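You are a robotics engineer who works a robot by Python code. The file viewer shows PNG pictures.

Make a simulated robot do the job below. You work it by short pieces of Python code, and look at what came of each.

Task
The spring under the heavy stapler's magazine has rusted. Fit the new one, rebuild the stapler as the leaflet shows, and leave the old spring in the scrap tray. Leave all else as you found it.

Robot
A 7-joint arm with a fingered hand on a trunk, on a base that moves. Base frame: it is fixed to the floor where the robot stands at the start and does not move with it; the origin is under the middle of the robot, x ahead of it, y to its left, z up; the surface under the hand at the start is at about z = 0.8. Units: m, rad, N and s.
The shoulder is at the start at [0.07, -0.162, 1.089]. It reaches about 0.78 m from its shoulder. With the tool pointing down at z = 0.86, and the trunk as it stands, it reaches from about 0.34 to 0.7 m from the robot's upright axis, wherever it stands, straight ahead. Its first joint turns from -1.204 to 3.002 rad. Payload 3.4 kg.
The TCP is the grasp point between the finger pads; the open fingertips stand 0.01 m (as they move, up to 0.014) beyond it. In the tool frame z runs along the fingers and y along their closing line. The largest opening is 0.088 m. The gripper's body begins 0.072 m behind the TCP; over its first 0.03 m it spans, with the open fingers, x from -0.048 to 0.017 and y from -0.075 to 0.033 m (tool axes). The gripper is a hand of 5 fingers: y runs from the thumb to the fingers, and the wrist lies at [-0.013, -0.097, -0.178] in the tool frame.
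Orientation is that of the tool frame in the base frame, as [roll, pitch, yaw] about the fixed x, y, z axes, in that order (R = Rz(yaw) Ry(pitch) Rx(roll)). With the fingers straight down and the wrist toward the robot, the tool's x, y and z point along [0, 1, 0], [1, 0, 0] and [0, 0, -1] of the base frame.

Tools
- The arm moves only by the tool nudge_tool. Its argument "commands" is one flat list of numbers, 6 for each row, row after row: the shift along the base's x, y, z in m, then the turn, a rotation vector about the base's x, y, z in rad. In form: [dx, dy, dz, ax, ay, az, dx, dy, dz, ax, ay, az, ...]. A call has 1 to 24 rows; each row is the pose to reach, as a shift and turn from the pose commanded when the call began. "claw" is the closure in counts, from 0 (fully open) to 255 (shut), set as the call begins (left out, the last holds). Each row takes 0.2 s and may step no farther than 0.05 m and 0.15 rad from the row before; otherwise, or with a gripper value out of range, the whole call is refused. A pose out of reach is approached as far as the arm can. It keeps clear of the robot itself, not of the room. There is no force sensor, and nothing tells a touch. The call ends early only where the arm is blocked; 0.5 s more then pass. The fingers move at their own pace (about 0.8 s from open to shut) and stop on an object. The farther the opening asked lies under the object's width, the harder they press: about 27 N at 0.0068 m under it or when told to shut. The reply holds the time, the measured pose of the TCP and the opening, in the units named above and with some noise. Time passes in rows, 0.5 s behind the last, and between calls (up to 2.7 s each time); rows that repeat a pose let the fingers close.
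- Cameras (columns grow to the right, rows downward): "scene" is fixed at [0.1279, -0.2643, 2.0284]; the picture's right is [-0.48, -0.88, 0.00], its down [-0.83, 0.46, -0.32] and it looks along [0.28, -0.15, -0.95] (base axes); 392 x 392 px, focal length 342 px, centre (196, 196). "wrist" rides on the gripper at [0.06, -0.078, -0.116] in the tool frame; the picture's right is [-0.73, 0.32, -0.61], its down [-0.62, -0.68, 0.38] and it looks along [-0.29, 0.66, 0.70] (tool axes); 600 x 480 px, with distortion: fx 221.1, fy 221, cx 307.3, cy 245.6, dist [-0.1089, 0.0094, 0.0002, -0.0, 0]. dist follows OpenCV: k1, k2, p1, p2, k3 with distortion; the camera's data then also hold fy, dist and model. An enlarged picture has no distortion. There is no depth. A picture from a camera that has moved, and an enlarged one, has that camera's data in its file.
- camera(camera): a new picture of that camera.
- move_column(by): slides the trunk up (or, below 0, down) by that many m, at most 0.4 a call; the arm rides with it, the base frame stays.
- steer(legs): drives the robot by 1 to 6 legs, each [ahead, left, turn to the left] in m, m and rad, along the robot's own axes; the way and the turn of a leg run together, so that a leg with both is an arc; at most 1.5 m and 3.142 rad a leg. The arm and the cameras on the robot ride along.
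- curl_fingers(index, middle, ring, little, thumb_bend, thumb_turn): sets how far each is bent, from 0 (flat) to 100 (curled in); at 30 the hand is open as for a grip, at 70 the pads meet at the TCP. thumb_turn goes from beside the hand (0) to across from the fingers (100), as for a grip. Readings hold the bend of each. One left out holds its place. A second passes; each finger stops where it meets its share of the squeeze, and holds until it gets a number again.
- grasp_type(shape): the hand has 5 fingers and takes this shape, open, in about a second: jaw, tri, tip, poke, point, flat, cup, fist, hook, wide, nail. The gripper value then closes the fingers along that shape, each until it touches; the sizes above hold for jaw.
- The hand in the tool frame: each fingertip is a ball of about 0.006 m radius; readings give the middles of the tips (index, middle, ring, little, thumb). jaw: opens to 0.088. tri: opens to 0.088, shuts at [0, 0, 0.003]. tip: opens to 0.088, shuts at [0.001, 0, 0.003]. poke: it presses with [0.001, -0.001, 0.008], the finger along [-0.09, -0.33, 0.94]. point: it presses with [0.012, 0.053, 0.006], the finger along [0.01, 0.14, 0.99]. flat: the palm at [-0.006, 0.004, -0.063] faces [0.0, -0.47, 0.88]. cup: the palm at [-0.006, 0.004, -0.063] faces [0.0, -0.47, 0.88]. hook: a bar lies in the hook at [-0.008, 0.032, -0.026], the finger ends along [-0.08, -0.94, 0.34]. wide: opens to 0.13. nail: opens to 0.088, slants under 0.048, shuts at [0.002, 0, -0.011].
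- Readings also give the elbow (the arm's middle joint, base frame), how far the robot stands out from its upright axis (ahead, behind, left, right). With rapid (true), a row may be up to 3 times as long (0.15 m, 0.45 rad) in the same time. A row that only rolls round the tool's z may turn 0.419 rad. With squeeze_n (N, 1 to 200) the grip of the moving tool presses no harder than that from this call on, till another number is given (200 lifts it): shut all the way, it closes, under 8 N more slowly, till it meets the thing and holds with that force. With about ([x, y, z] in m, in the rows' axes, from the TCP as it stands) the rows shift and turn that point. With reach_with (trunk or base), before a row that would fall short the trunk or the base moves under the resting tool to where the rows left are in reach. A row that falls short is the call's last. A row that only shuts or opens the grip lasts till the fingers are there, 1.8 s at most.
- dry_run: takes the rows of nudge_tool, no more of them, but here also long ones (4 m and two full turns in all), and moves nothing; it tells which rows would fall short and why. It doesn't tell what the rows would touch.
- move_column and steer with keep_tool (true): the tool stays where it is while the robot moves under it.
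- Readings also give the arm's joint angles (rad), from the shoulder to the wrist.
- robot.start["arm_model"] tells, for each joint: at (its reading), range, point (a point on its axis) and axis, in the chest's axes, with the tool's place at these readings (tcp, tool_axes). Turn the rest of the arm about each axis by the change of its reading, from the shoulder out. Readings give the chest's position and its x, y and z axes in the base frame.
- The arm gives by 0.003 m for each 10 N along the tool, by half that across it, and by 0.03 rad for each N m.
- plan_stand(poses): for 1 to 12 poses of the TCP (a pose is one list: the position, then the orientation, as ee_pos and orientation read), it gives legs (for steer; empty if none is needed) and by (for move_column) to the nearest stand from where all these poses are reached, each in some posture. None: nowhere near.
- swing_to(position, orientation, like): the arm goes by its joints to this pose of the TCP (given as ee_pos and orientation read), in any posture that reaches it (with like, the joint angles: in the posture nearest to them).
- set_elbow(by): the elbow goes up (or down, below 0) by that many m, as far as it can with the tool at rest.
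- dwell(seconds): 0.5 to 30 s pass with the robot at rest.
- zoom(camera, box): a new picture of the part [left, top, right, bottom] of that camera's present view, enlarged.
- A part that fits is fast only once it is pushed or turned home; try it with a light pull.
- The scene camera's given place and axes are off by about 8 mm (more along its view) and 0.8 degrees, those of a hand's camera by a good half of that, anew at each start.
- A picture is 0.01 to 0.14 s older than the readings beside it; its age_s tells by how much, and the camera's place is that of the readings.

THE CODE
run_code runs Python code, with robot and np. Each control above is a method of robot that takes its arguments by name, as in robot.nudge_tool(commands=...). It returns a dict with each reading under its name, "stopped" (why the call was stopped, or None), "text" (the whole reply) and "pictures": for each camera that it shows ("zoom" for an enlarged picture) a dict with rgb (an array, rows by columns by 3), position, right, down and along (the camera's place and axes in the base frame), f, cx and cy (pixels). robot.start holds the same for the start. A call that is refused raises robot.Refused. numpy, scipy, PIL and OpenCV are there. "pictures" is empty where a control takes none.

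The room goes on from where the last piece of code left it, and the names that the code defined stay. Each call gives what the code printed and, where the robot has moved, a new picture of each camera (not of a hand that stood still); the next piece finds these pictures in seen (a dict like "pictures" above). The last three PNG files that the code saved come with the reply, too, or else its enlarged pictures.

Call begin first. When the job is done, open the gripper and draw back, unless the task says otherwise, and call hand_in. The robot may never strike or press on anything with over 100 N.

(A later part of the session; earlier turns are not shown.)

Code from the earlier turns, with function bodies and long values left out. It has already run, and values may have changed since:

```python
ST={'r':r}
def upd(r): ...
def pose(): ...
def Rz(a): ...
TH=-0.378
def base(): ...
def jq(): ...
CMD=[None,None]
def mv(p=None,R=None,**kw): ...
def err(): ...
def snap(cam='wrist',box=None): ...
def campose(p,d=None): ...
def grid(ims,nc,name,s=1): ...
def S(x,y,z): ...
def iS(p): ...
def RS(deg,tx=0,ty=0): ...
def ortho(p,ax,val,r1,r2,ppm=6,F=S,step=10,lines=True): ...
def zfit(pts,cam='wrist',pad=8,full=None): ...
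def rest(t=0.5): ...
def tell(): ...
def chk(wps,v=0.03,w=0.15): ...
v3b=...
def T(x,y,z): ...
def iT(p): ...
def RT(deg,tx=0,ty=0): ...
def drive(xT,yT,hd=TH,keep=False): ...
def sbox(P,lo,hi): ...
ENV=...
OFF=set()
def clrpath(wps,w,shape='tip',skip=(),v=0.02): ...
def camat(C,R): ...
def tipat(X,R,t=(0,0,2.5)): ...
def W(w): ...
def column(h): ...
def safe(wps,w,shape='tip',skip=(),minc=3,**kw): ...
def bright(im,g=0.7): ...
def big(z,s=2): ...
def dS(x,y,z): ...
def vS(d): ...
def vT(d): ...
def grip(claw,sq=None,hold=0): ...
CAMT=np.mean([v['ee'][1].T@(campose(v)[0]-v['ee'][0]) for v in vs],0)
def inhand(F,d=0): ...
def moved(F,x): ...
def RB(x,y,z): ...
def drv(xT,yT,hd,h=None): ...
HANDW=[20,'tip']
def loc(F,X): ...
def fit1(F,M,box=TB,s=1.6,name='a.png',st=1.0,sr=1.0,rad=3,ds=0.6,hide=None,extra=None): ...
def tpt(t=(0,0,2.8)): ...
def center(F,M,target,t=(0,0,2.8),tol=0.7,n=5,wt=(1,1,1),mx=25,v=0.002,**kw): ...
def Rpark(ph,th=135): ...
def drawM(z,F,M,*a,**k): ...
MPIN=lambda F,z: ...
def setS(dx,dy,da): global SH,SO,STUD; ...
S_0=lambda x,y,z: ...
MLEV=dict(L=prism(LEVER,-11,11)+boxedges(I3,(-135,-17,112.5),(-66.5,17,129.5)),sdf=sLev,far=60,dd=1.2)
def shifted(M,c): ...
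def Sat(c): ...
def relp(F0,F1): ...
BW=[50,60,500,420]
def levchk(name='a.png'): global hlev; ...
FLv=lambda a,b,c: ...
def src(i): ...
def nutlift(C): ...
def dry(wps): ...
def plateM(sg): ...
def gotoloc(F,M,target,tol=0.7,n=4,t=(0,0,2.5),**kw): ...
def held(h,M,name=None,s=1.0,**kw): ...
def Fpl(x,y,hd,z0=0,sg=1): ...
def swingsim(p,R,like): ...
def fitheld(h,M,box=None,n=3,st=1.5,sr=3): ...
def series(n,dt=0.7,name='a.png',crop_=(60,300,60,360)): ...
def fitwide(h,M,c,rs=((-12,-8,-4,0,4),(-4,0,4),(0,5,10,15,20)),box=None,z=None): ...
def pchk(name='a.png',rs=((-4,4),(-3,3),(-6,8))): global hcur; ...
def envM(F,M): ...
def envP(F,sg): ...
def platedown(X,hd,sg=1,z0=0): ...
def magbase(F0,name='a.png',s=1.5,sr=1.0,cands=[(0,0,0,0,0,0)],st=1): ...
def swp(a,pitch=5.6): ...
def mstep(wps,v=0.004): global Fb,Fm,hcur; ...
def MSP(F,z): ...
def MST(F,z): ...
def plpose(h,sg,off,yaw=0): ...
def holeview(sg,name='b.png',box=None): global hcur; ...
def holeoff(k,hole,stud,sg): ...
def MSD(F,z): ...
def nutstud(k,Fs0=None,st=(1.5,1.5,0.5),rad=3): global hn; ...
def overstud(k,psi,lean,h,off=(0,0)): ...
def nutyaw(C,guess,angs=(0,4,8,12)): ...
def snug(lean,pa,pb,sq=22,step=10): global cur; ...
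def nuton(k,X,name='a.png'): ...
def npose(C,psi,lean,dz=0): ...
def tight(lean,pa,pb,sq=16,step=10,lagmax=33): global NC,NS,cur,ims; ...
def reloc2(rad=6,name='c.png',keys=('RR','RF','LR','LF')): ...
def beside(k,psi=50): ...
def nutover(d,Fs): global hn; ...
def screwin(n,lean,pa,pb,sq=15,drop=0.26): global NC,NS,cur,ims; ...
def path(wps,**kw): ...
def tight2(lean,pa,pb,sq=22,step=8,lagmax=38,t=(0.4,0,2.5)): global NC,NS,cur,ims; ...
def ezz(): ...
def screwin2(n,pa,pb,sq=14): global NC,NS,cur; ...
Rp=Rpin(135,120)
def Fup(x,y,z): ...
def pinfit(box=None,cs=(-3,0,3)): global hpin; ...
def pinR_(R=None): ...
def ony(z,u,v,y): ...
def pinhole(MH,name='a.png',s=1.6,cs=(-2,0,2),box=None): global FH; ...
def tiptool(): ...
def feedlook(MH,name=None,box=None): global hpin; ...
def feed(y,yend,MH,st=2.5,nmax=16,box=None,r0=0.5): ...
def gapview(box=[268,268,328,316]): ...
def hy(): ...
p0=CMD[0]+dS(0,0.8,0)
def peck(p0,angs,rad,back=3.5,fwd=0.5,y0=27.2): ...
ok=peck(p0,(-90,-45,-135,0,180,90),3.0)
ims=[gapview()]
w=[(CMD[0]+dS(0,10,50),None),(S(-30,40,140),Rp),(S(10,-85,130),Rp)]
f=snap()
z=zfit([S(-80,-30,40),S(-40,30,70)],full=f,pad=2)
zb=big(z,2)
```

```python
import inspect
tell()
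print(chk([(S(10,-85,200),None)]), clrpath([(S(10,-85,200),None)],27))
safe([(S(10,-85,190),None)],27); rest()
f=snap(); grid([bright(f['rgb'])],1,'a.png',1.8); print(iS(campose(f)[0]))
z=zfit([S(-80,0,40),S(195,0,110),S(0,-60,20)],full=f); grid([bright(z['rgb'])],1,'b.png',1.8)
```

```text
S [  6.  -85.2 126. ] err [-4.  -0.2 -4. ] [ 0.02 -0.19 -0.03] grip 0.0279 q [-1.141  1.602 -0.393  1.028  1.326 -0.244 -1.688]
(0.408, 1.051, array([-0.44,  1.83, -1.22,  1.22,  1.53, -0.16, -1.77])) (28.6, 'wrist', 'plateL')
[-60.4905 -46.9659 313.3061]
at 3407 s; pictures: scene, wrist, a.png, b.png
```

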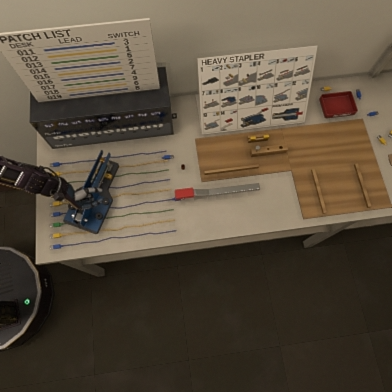

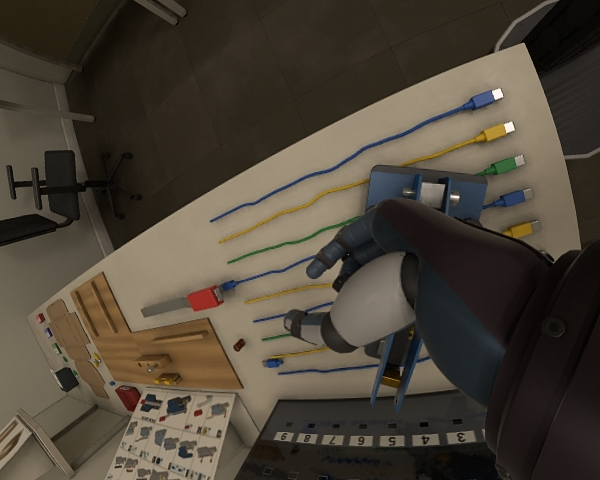

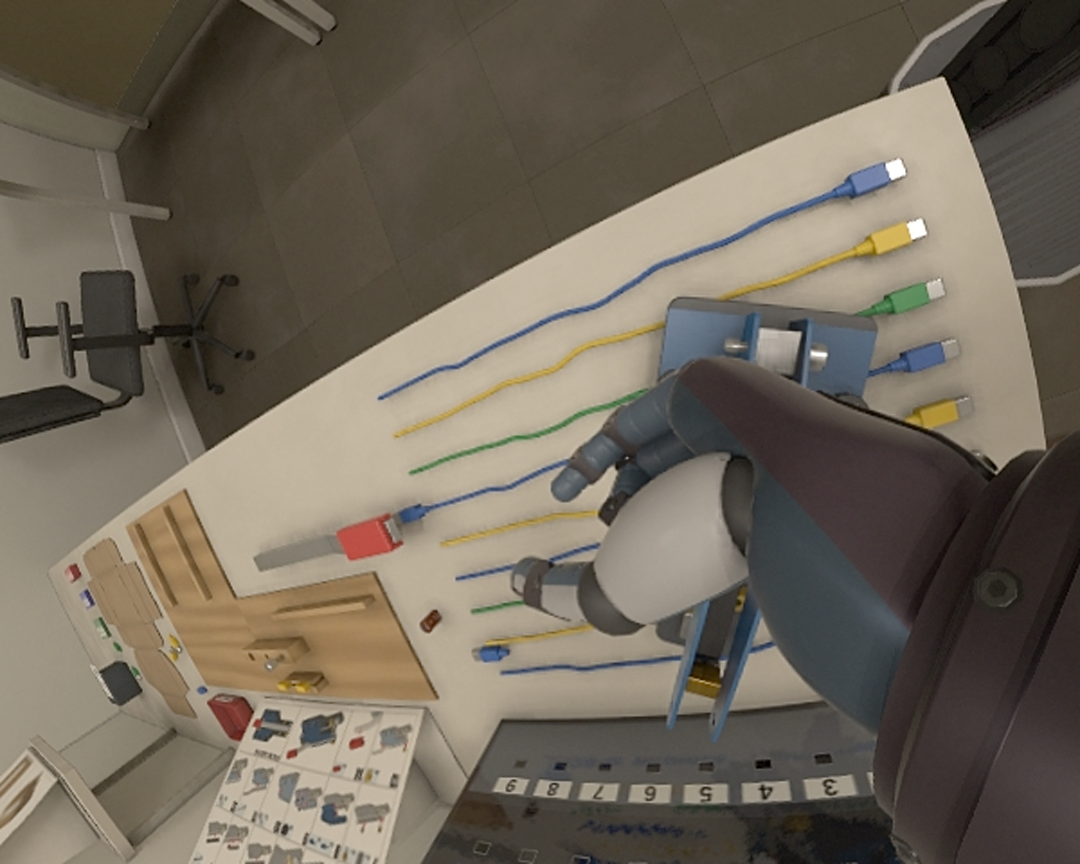

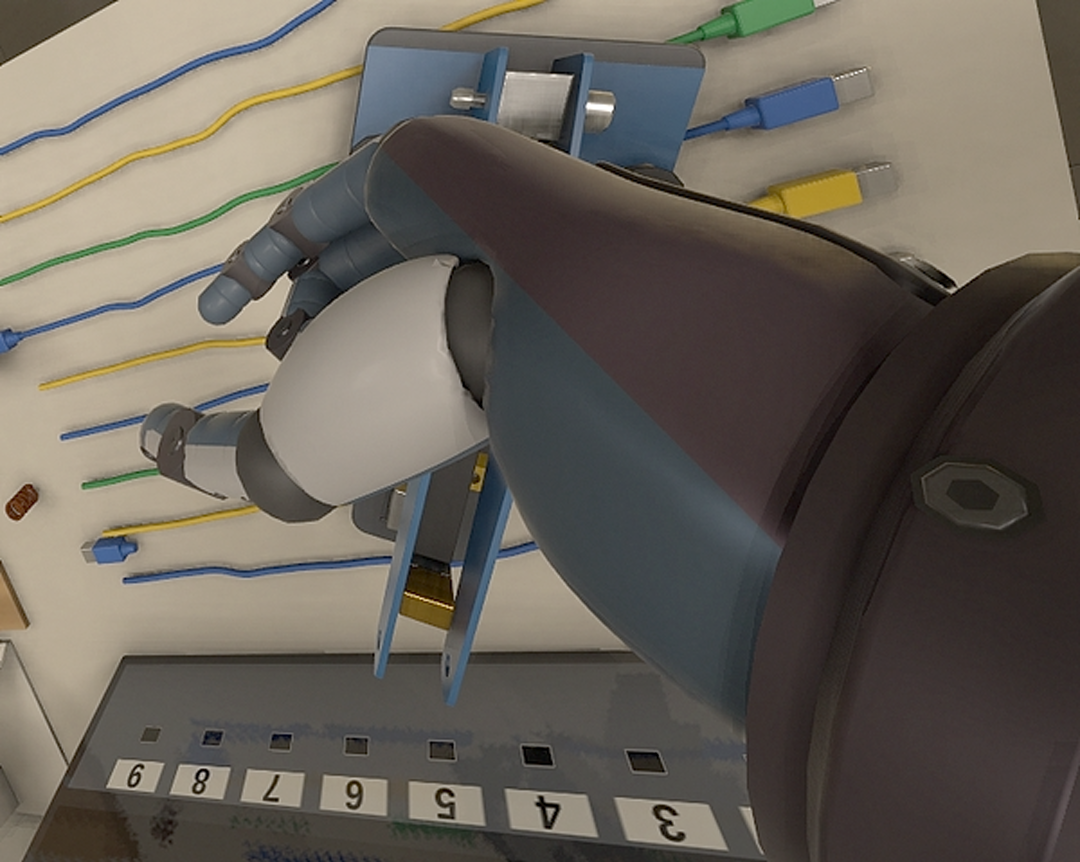

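```python
tell(); print(base(), Rz(-base()[2])@(CMD[0]-np.r_[base()[:2],0]))
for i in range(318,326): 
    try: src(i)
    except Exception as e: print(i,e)
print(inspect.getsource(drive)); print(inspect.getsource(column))
```

```text
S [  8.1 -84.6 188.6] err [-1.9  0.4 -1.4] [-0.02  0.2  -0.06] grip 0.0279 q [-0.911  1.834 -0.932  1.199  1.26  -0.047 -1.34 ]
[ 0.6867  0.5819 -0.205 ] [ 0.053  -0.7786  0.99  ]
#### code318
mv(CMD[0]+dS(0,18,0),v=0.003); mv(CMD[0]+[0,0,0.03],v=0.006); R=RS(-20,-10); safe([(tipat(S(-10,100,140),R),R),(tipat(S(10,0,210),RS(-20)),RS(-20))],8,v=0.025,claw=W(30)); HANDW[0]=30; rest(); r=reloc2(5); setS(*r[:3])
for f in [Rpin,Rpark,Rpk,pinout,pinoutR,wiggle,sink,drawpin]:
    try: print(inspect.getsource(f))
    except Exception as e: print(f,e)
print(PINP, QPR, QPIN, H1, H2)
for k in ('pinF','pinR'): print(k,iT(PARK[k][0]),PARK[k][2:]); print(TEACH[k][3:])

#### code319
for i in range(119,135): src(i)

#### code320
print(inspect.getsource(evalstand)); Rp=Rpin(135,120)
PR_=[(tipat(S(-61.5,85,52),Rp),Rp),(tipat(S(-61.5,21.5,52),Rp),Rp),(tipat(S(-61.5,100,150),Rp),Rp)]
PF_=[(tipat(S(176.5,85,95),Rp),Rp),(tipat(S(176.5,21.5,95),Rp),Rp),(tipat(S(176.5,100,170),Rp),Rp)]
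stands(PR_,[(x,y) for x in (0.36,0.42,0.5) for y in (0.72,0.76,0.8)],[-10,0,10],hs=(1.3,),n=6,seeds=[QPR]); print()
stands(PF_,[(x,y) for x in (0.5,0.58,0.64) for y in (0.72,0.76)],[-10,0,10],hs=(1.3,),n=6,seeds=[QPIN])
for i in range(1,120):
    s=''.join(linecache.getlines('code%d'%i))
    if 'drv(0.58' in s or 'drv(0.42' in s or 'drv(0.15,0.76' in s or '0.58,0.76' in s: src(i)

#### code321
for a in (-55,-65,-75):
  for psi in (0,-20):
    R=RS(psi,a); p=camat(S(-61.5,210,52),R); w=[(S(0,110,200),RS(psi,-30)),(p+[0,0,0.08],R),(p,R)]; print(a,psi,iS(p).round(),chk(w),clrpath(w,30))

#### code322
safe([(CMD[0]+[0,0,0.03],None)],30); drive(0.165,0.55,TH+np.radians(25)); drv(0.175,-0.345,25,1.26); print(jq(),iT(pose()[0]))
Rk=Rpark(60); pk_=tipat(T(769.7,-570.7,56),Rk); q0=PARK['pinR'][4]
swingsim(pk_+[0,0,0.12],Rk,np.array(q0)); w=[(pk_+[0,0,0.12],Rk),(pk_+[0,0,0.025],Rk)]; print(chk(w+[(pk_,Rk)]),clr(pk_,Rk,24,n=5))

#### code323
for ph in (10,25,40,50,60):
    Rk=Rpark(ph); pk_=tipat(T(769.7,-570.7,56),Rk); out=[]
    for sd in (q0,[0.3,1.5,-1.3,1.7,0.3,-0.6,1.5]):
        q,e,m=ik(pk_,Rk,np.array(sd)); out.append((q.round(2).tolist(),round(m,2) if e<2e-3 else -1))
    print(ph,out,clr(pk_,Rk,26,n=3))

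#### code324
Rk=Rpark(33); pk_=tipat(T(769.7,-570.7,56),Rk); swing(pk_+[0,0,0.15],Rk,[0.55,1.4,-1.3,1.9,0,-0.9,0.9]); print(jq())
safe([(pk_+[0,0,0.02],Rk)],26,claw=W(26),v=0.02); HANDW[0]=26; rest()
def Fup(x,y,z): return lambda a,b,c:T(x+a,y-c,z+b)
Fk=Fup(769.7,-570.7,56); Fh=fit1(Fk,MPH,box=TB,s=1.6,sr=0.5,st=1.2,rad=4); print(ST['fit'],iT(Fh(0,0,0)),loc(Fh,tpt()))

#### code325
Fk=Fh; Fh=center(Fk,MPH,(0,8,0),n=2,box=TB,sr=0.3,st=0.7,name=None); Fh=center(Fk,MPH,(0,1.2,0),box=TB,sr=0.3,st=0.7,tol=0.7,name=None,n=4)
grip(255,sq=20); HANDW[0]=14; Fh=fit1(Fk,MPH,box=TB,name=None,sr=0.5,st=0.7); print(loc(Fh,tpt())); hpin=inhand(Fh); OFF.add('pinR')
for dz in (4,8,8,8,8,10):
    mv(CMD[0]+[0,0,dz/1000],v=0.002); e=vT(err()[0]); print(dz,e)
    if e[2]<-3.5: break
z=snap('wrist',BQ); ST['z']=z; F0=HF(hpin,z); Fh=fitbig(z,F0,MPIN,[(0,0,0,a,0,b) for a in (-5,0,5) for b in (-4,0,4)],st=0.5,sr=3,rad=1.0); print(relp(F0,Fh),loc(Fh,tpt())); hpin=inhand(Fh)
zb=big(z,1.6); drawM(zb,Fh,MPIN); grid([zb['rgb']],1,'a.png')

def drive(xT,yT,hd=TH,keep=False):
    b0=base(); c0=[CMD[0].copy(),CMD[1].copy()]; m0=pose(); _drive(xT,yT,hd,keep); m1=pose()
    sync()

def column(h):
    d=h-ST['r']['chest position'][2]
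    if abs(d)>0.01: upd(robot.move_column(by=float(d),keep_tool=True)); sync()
at 3407 s; pictures: none, as the robot has not moved
```

```python
w=[(RB(0.07,-0.72,1.04),None),(RB(0.10,-0.62,1.05),None)]
print(chk(w),clrpath(w,27))
safe(w,27); drive(0.16,0.79,TH+np.radians(10)); print(jq(),iT(pose()[0]))
w=[(RB(0.36,-0.48,1.06),Rpark(45))]
Rw=Rpark(45); print(chk(w))
```

```text
(0.451, 1.105, array([-0.02,  2.11, -1.29,  2.06,  0.73, -0.71, -0.98])) (31.6, 'wrist', 'plateL')
base [ 0.4416  0.6751 -0.213 ] T [0.1613 0.7904]
[-0.161  2.136 -1.234  2.082  0.677 -0.667 -0.86 ] [360.4514 198.8682 249.7   ]
(0.376, 1.158, array([ 1.41,  1.94, -1.91,  2.11,  0.33, -0.33,  0.17]))
at 3412 s; pictures: scene, wrist
```

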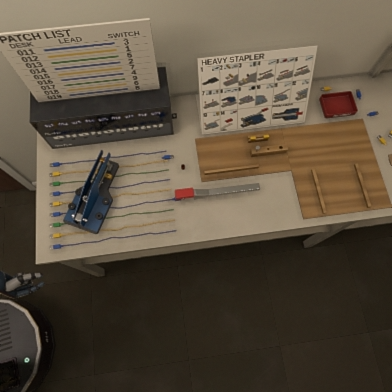

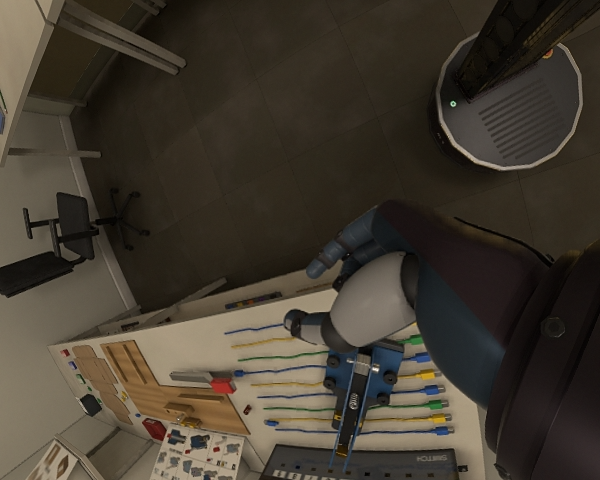

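```python
w=[(RB(0.36,-0.48,1.07),Rpark(45)),(RB(0.42,-0.33,1.07),RT(50,0,0))]
print(chk(w),clrpath(w,27)); safe(w,27)
upd(robot.grasp_type(shape='tri')); mv(claw=W(34)); HANDW[:]=[34,'tri']
drive(0.165,0.45,TH+np.radians(15)); drv(0.165,0.0,15,1.28); print(jq(),iT(pose()[0]))
```

```text
(0.365, 1.159, array([ 0.8 ,  1.53, -0.99,  1.91,  1.75, -0.8 , -0.46])) (57.0, 'wrist', 'leaflet')
base [ 0.3195  0.3557 -0.124 ] T [0.1657 0.4485]
base [ 0.1538 -0.0687 -0.124 ] T [ 0.1683 -0.0071]
[ 1.065  1.539 -1.168  1.923  1.77  -0.874 -0.422] [ 660.8506 -216.488   269.8   ]
at 3426 s; pictures: scene, wrist
```

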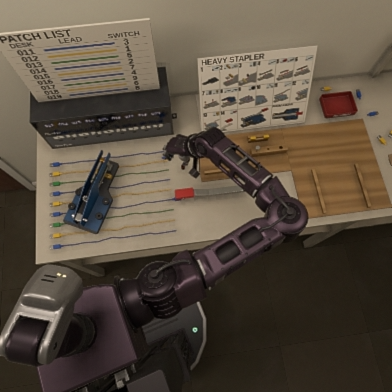

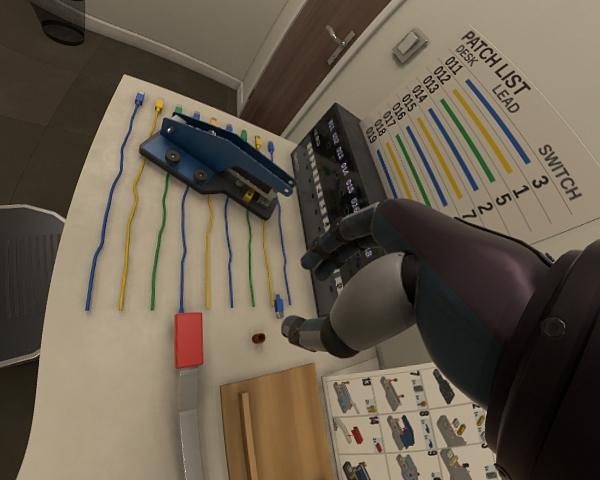

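```python
R=RS(75,0,5); w=[(camat(S(20,0,330),R),R)]; print(chk(w),clrpath(w,34,'tri'))
safe(w,34,'tri'); rest(); r=reloc2(7); print(r)
f=snap(); z=zfit([S(-80,0,60),S(195,0,105),S(0,70,20),S(0,-70,20)],full=f); grid([bright(z['rgb'])],1,'a.png',1.8)
zl=snap('scene',[192,40,322,138]); grid([bright(zl['rgb'])],1,'b.png',3)
```

```text
(0.45, 1.145, array([ 1.28,  0.48, -1.42,  1.41,  1.16, -0.93,  0.42])) (8.6, 'wrist', 'plateR')
fit2d [ 0.91 -0.16  0.11] [ 0.2  0.1 -0.1  0.  -0.1 -0.   0.  -0.1]
[ 0.9126 -0.1621  0.1051]
at 3430 s; pictures: scene, wrist, c.png, a.png, b.png
```

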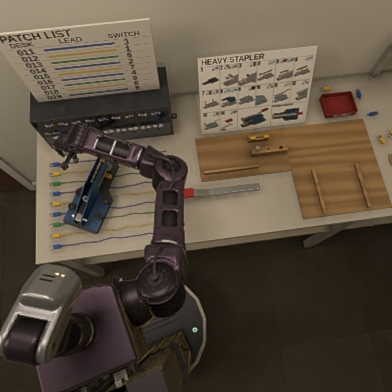

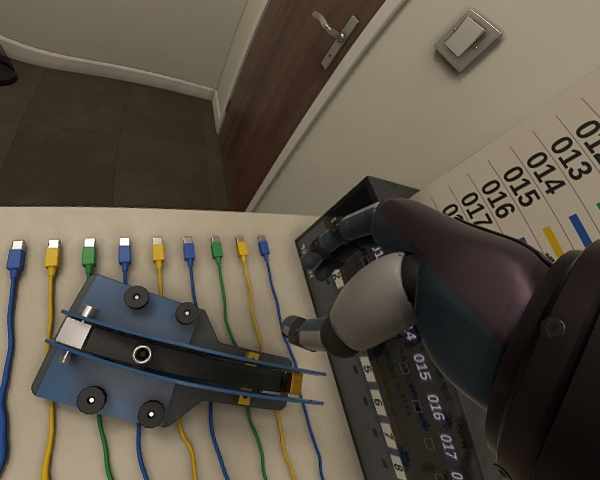

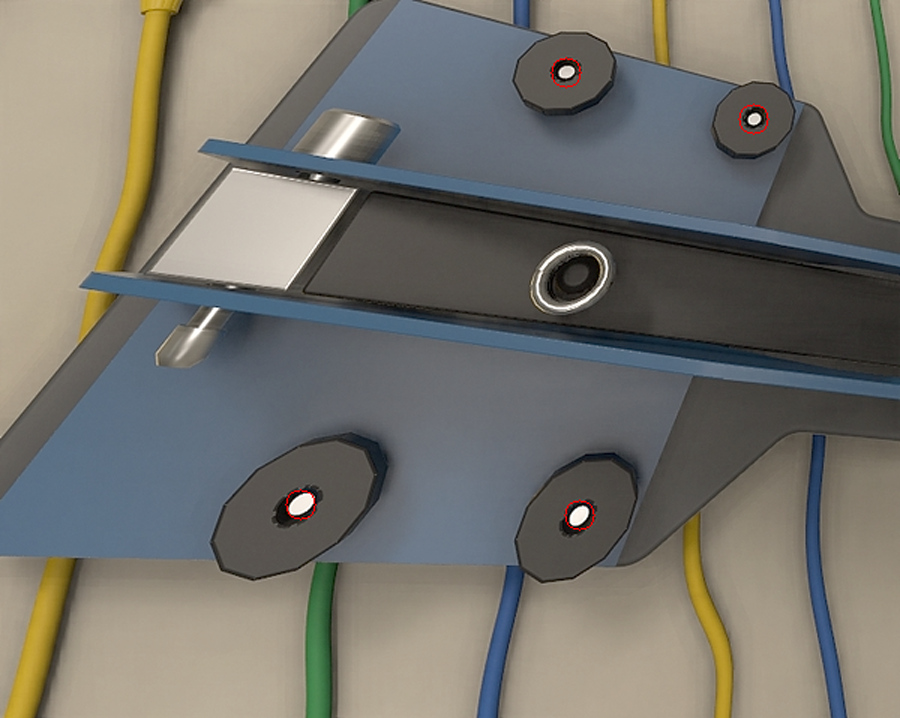

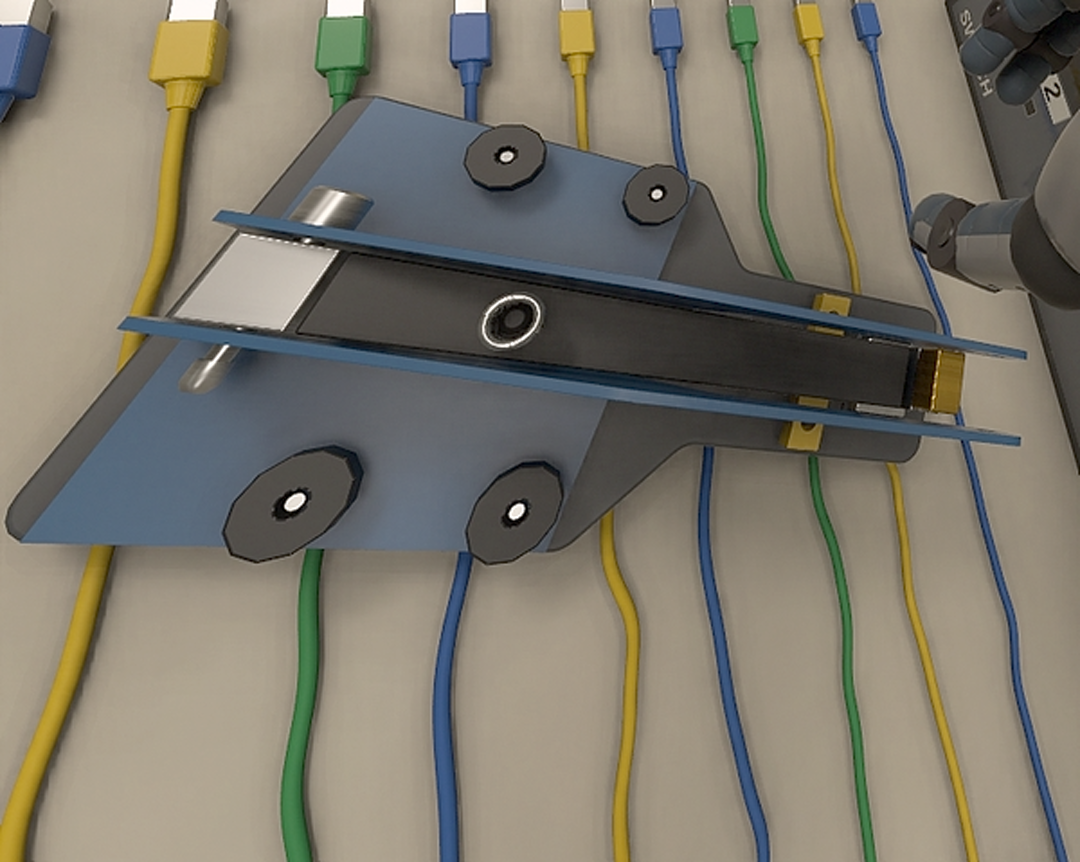

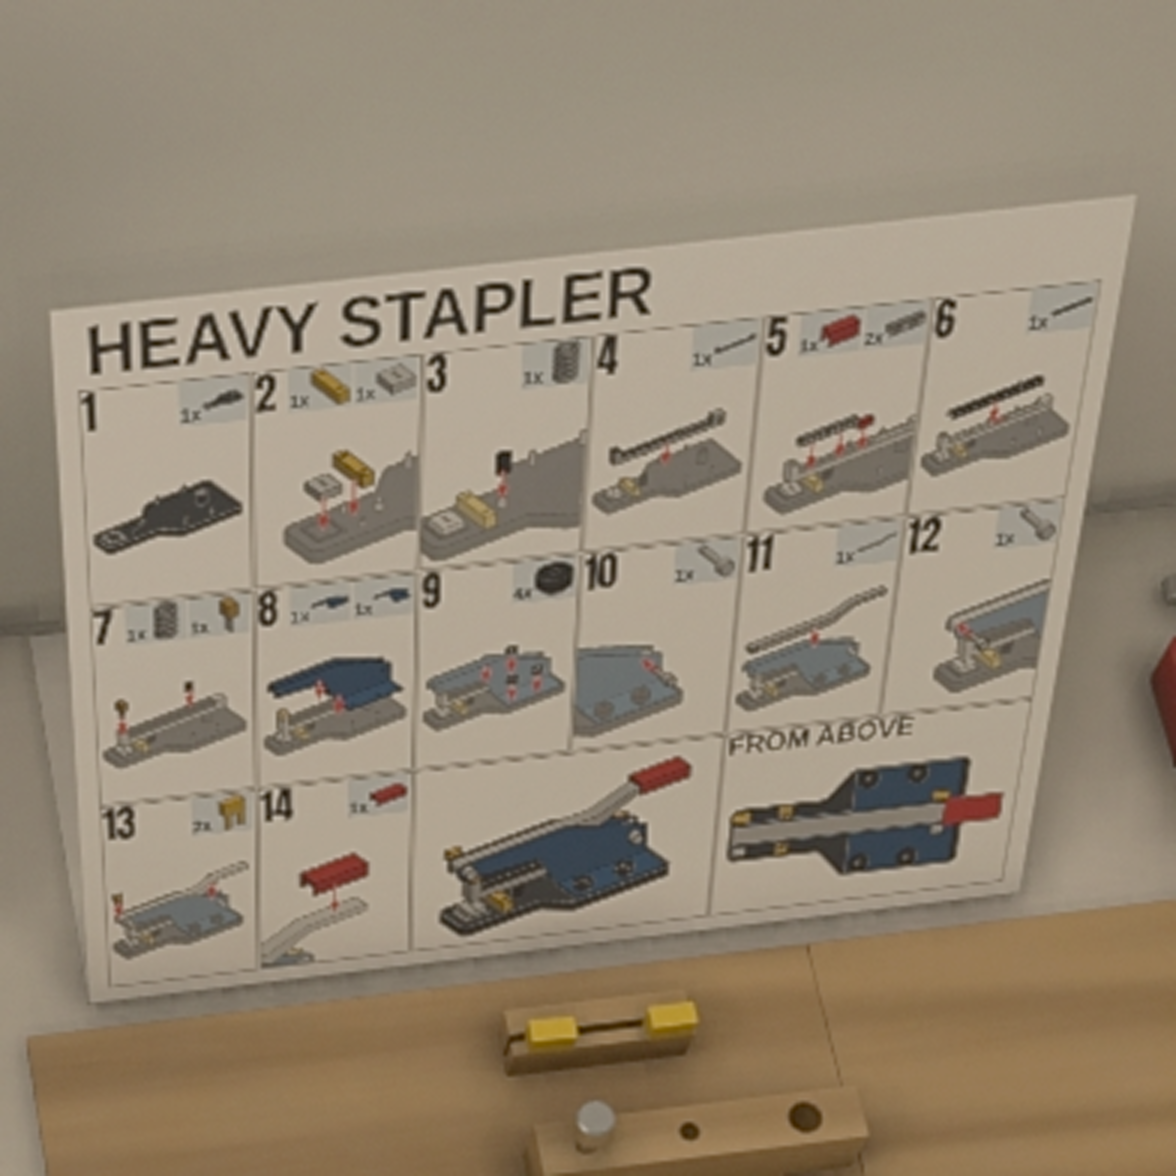

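```python
setS(*r[:3])
f=snap(); z1=zfit([S(-20,-20,86),S(30,20,86),S(30,-20,107),S(-20,20,86)],full=f); z2=zfit([S(140,-20,86),S(195,20,107),S(140,20,86),S(195,-20,107)],full=f)
zA=zfit([S(30,-20,107),S(195,20,107),S(30,20,107),S(195,-20,107)],full=f)
grid([ortho(z1,'z',86,(-20,30),(-20,20),14,step=5),ortho(z2,'z',86,(140,190),(-20,20),14,step=5)],2,'a.png')
grid([ortho(zA,'z',107,(30,195),(-22,22),8,step=5)],1,'b.png'); print(iS(campose(f)[0]))
grid([ortho(v3b,'y',-15,(-100,200),(10,120),5.3,step=10,F=S_0)],1,'c.png')
```

```text
stapler now off its first place by [-4.6 20.5  0. ] -7.28
[ 20.9985  -1.2955 329.4835]
at 3430 s; pictures: a.png, b.png, c.png
```

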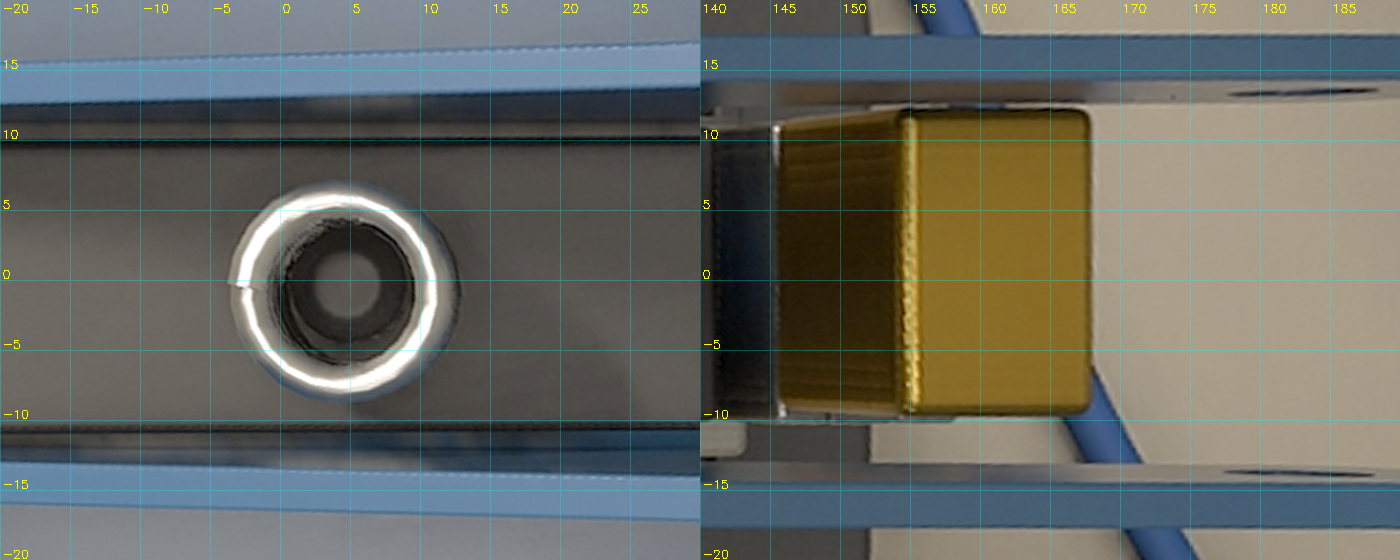

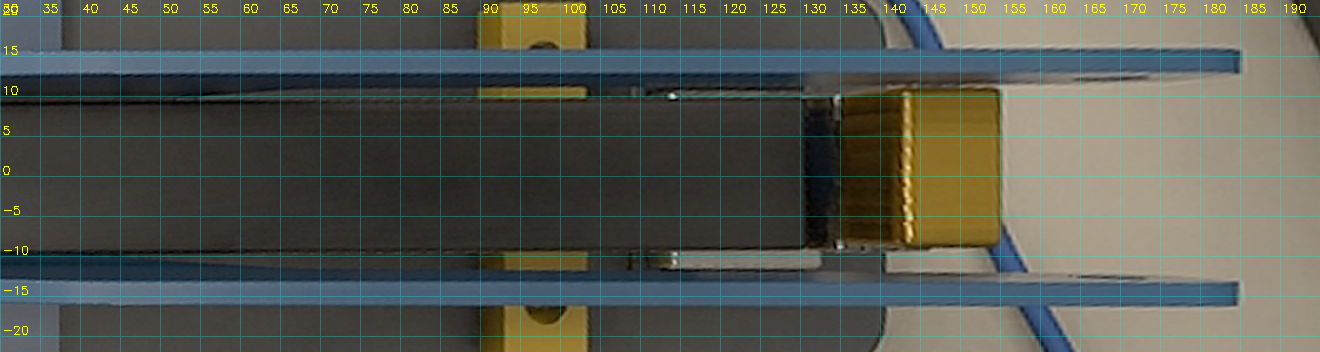

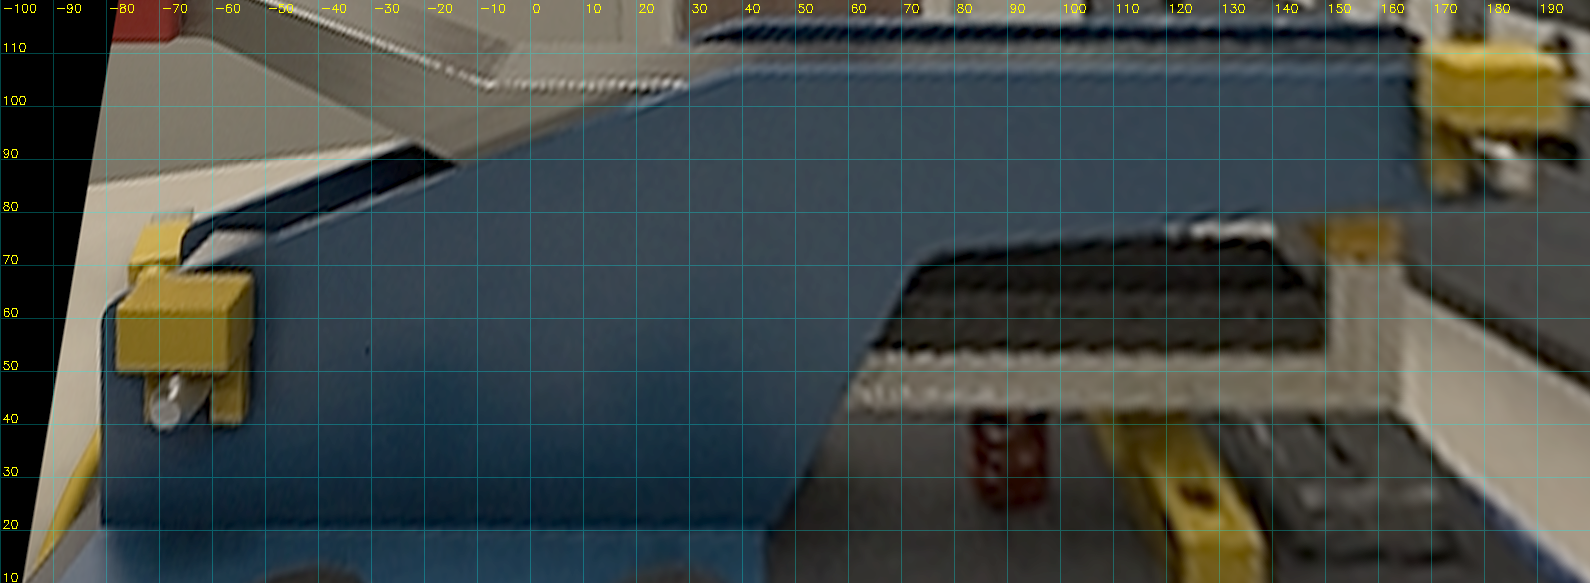

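```python
R=Rpark(55,140); w=[(CMD[0]+[0,0,0.03],None),(T(640,-150,230),RT(40,0,0)),(T(580,-360,130),RT(20,0,0)),(T(560,-340,90),R),(T(560,-340,36),R)]; print(chk(w),clrpath(w,34,'tri'),iT(w[-1][0]+R@CAMT))
safe(w,34,'tri',minc=12); rest()
FLv=lambda a,b,c:T(633+b,-345-(a-19),c-86)
f=snap(); z=zfit([FLv(-140,0,135),FLv(190,0,86),FLv(0,0,80)],full=f); z2=zfit([FLv(-30,0,110),FLv(50,0,80)],full=f)
grid([ortho(z,'y',-11,(-145,195),(70,150),4.5,F=FLv)],1,'a.png'); grid([ortho(z2,'y',0,(-40,60),(70,120),12,F=FLv,step=5)],1,'b.png')
```

```text
(0.202, 0.932, array([ 0.3 ,  1.41, -1.67,  1.81, -1.14, -0.95,  1.53])) (8.6, 'wrist', 'plateR') [ 415.5564 -327.5271   61.5476]
Traceback (most recent call last):
  File "code356", line 2, in <module>
    safe(w,34,'tri',minc=12); rest()
    ~~~~^^^^^^^^^^^^^^^^^^^^
  File "code38", line 17, in safe
    if c[0]<0.02 or c[1]<0.9 or k[0]<minc: raise Exception('unsafe %s %s'%(c,k))
                                           ^^^^^^^^^^^^^^^^^^^^^^^^^^^^^^^^^^^^^
Exception: unsafe (0.202, 0.932, array([ 0.3 ,  1.41, -1.67,  1.81, -1.14, -0.95,  1.53])) (8.6, 'wrist', 'plateR')
at 3430 s; pictures: none, as the robot has not moved
```

```python
print(clrpath(w,34,'tri',skip=('plateR','plateL')), iS(CMD[0]))
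safe(w,34,'tri',minc=8); rest()
FLv=lambda a,b,c:T(633+b,-345-(a-19),c-86)
f=snap(); z=zfit([FLv(-140,0,135),FLv(190,0,86),FLv(0,0,80)],full=f); z2=zfit([FLv(-30,0,110),FLv(50,0,80)],full=f)
grid([ortho(z,'y',-11,(-145,195),(70,150),4.5,F=FLv)],1,'a.png'); grid([ortho(z2,'y',0,(-40,60),(70,120),12,F=FLv,step=5)],1,'b.png')
```

```text
(23.9, 'index', 'table') [ 86.8831  54.3507 211.1061]
at 3437 s; pictures: scene, wrist, a.png, b.png
```

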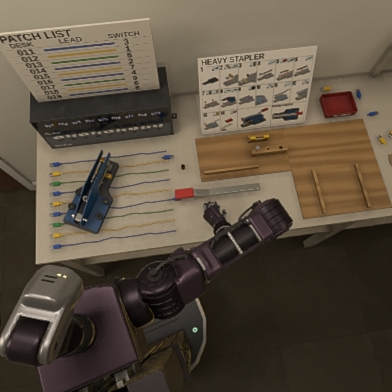

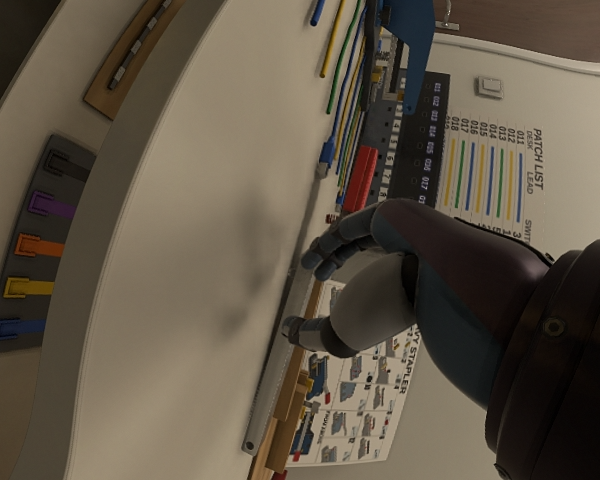

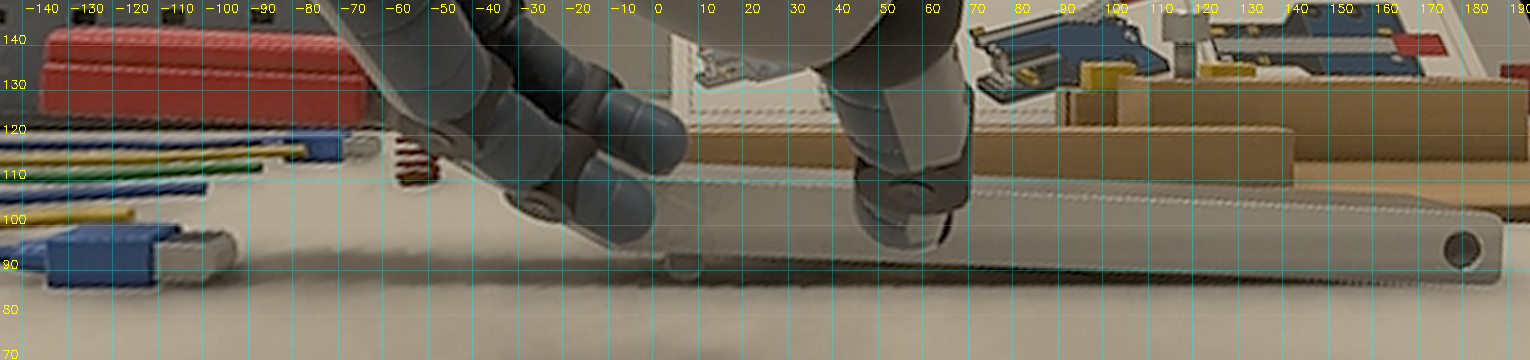

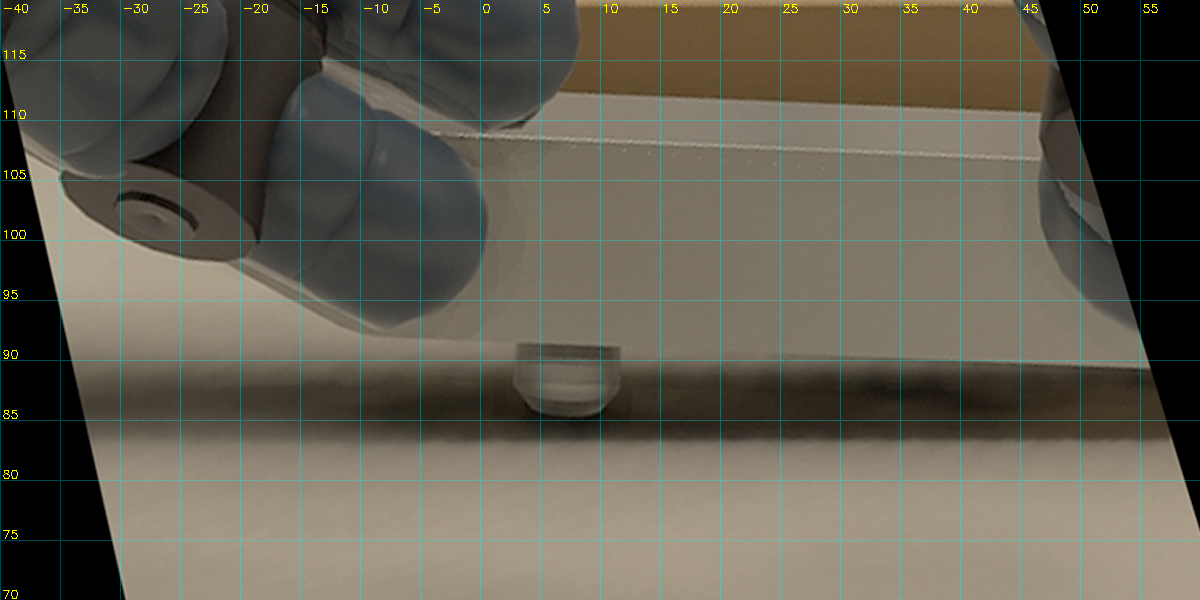

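```python
RLb=RT(0,2.5,0); CL=(19,0,100.2); MLV=shifted(MLEV,CL)
FLb=moved(lambda a,b,c:T(633+b,-348-a,21.5+c),[0,0,0,0,2.5,0])
w=[(T(560,-340,110),None),(T(590,-350,130),RT(15,0,0)),(tipat(FLb(0,0,60),RLb),RLb),(tipat(FLb(0,0,25),RLb),RLb)]
print(chk(w),clrpath(w,36,'tri'))
safe(w,36,'tri',minc=5,claw=W(36)); HANDW[0]=36; rest()
Fh=fit1(FLb,MLV,box=BW,sr=0.7,st=1.5,ds=1.5,s=2,rad=4); print(ST['fit'],loc(Fh,tpt()))
```

```text
(0.41, 0.956, array([ 0.12,  1.46, -0.97,  1.66,  0.23, -0.32,  1.51])) (12.2, 'middle', 'pkLev')
[ 0.5 -4.3 -1.5 -1.6 -0.5 -0. ] [ 1.9198  2.6646 25.0394]
at 3441 s; pictures: scene, wrist, a.png
```

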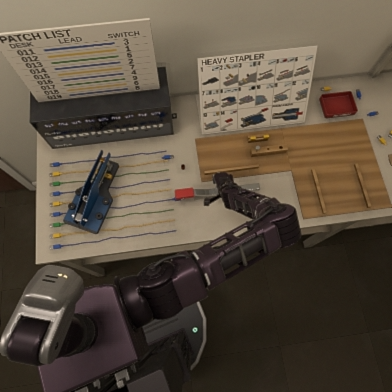

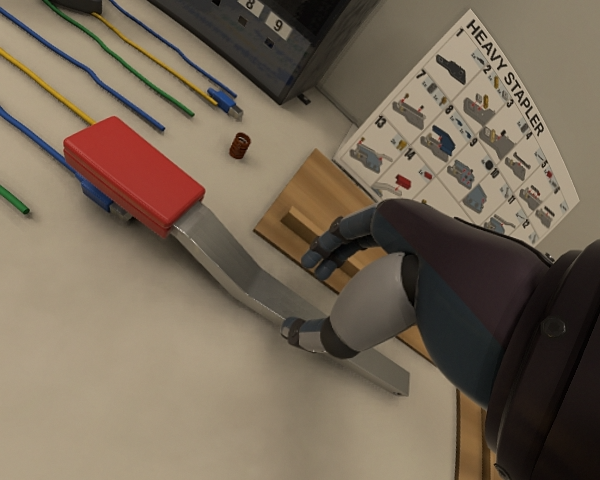

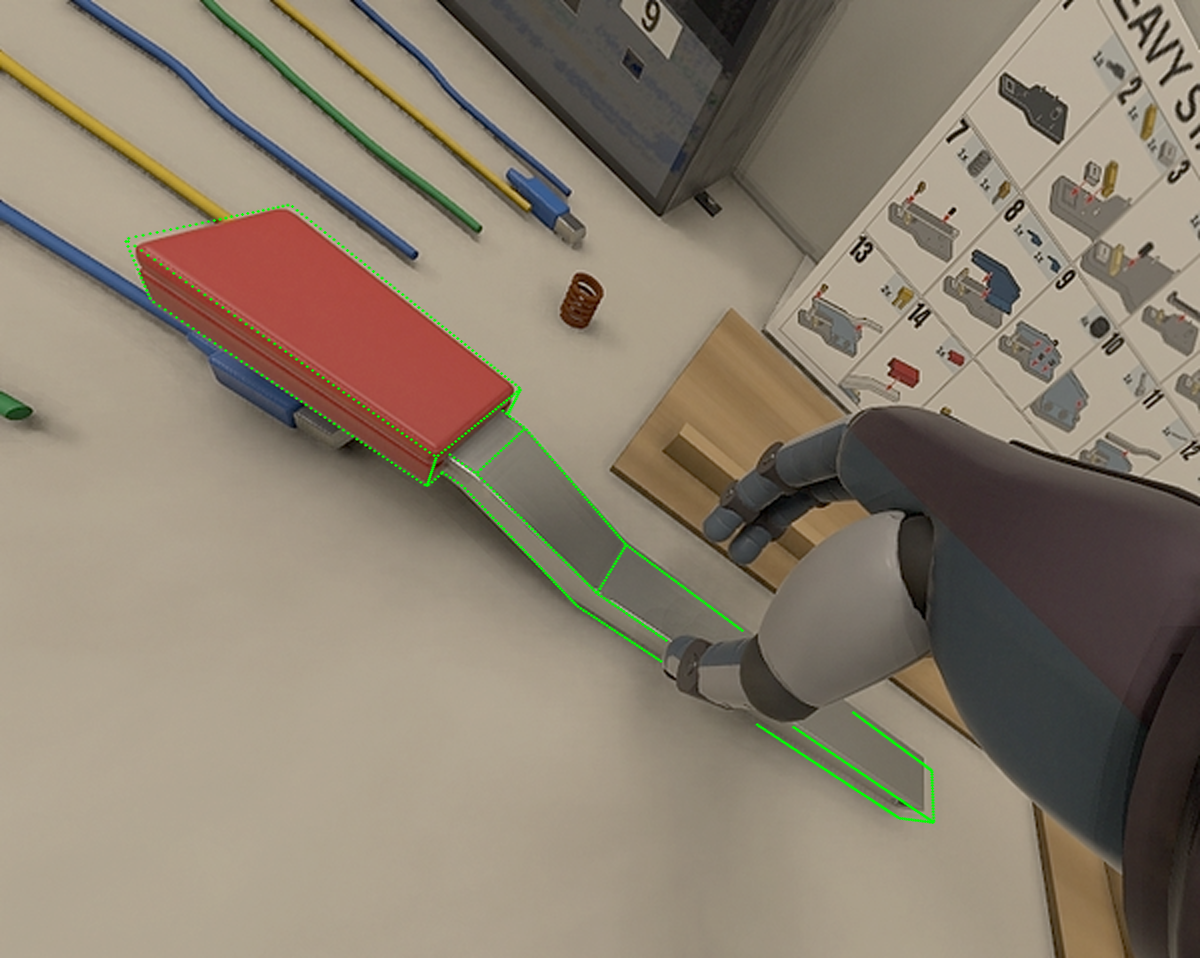

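```python
OFF.add('pkLev'); FLb=Fh
Fh=center(FLb,MLV,(0,0,10),n=2,box=BW,sr=0.5,st=1,ds=1.5,mx=30,s=2,name=None)
Fh=center(FLb,MLV,(0,0,-2.5),n=3,box=BW,sr=0.5,st=1,ds=1.5,mx=30,s=2,wt=(0.5,1,1))
print(iT(tpt()), iT(Fh(0,0,0)), relp(lambda a,b,c:T(633+b,-348-a,21.5+c),Fh), [ST['r']['fingertips'][i] for i in (0,1,4)])
```

```text
c 0 [ 1.3  2.4 25.4] [ 0.7 -0.1 -0.4 -0.9 -0.   0.1]
  c 1 [-0.3  0.1  9.2] [ 0.2  0.4  0.  -0.5  0.1  0. ]
  c 0 [-0.2  0.2  9. ] [ 0.1  0.3  0.2 -0.5  0.  -0. ]
  c 1 [ 1.1 -0.2 -2.7] [-1.2  0.9  2.4 -0.3 -0.5 -0.1]
[ 629.3859 -348.4109   19.6507] [ 629.7131 -347.3547   22.3728] (array([-0.6, -3.3,  0.9]), array([-1.9,  1.5, -0.1])) [[0.0066, 0.0243, 0.0036], [-0.0068, 0.0237, 0.0053], [0.0002, -0.0253, 0.0017]]
at 3445 s; pictures: scene, wrist, a.png
```

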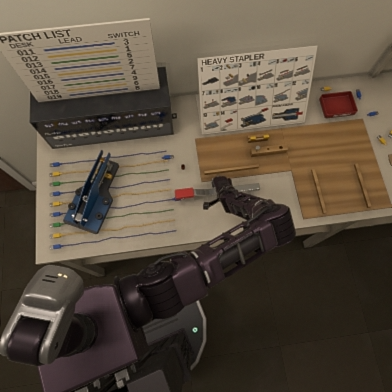

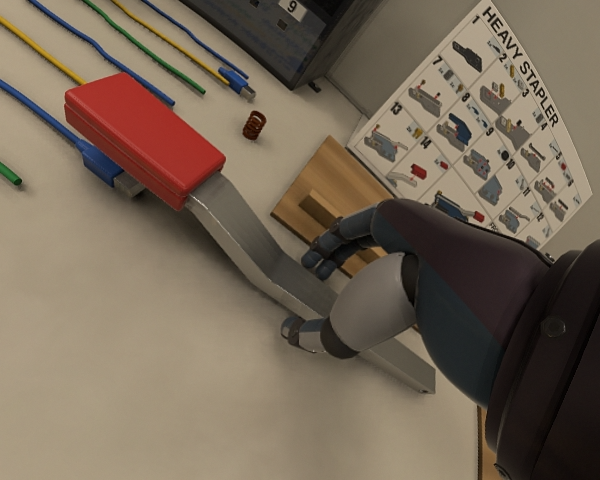

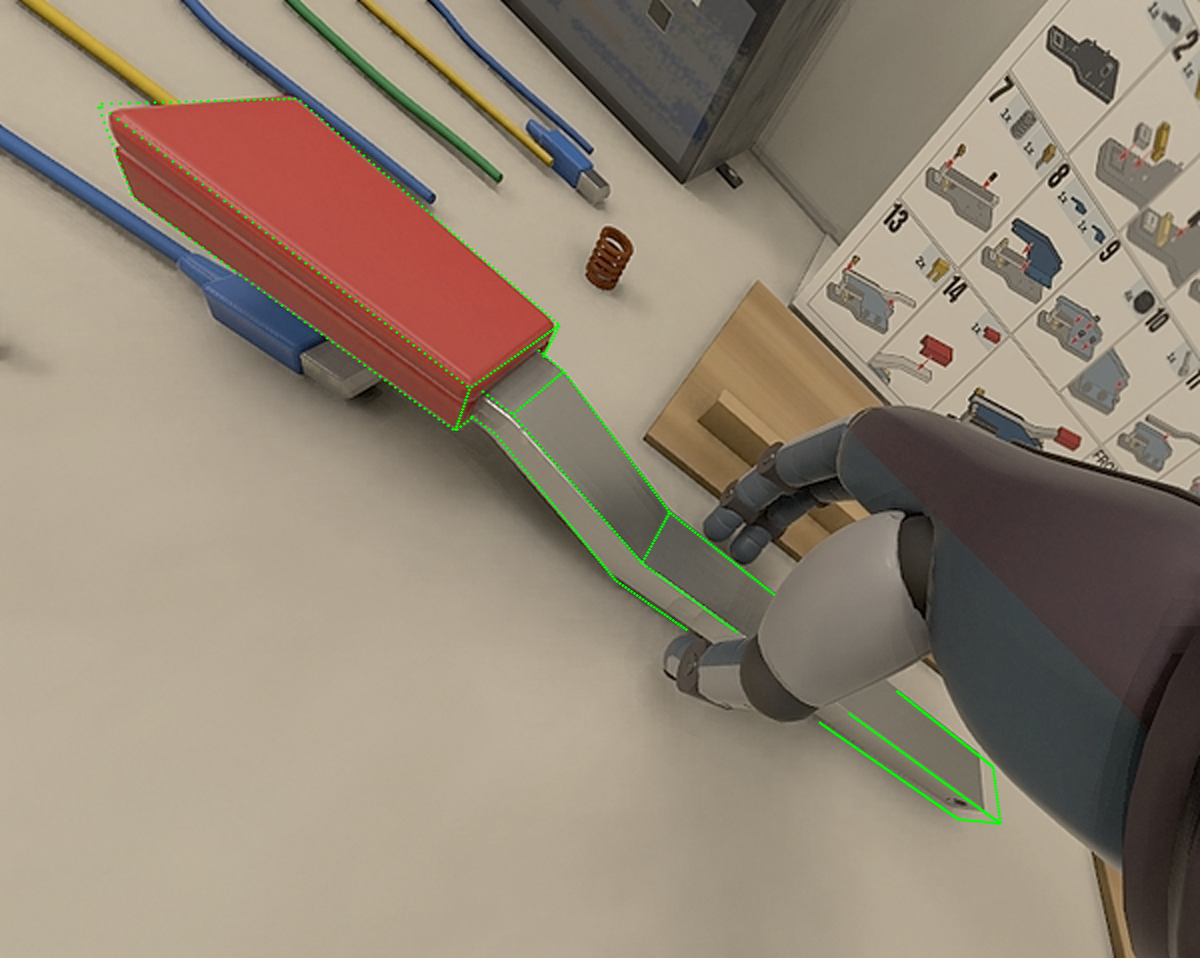

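```python
grip(255,sq=25,hold=2); HANDW[0]=20
Fh=fit1(Fh,MLV,box=BW,sr=1,st=1,ds=1.5,s=2,name=None); print(ST['fit']); hlev=inhand(Fh); hlev0=hlev
p0=CMD[0].copy(); mv(p0+[0,0,0.008],v=0.001); print(vT(err()[0])); Fh=levchk('b.png')
mv(p0+[0,0,0.025],v=0.002); print(vT(err()[0])); Fh=levchk('a.png'); print(iT(Fh(167,0,-14.2)),iT(Fh(-15,0,-22.2)),loc(Fh,tpt()))
```

```text
grip 0.0151 [62.0, 62.0, 98.0, 99.0, 61.0, 100.0] [[0.0091, 0.0146, 0.0031], [-0.0075, 0.0133, 0.0035], [0.0, -0.0147, 0.0018]]
[-0.1 -2.9 -1.6  0.4 -0.1  0.1]
[-0.5 -0.2  0.5]
  moved in hand (array([-0.5,  0.2,  1.8]), array([0.2, 1.7, 0. ])) 0.0146 [[0.0064, 0.0144, 0.0027], [-0.0063, 0.014, 0.0034], [0.0, -0.0147, 0.0018]]
[-1.1 -3.1 -1. ]
  moved in hand (array([ 0.7,  0.8, -1. ]), array([ 1.8,  2.5, -0.1])) 0.014 [[0.0084, 0.013, 0.0028], [-0.0041, 0.0149, 0.0031], [0.0012, -0.0152, 0.0015]]
[ 627.8646 -511.9679   14.3768] [ 628.0465 -330.0884   24.7599] [ 1.3135  1.4259 -1.8624]
at 3451 s; pictures: scene, wrist, b.png, a.png
```

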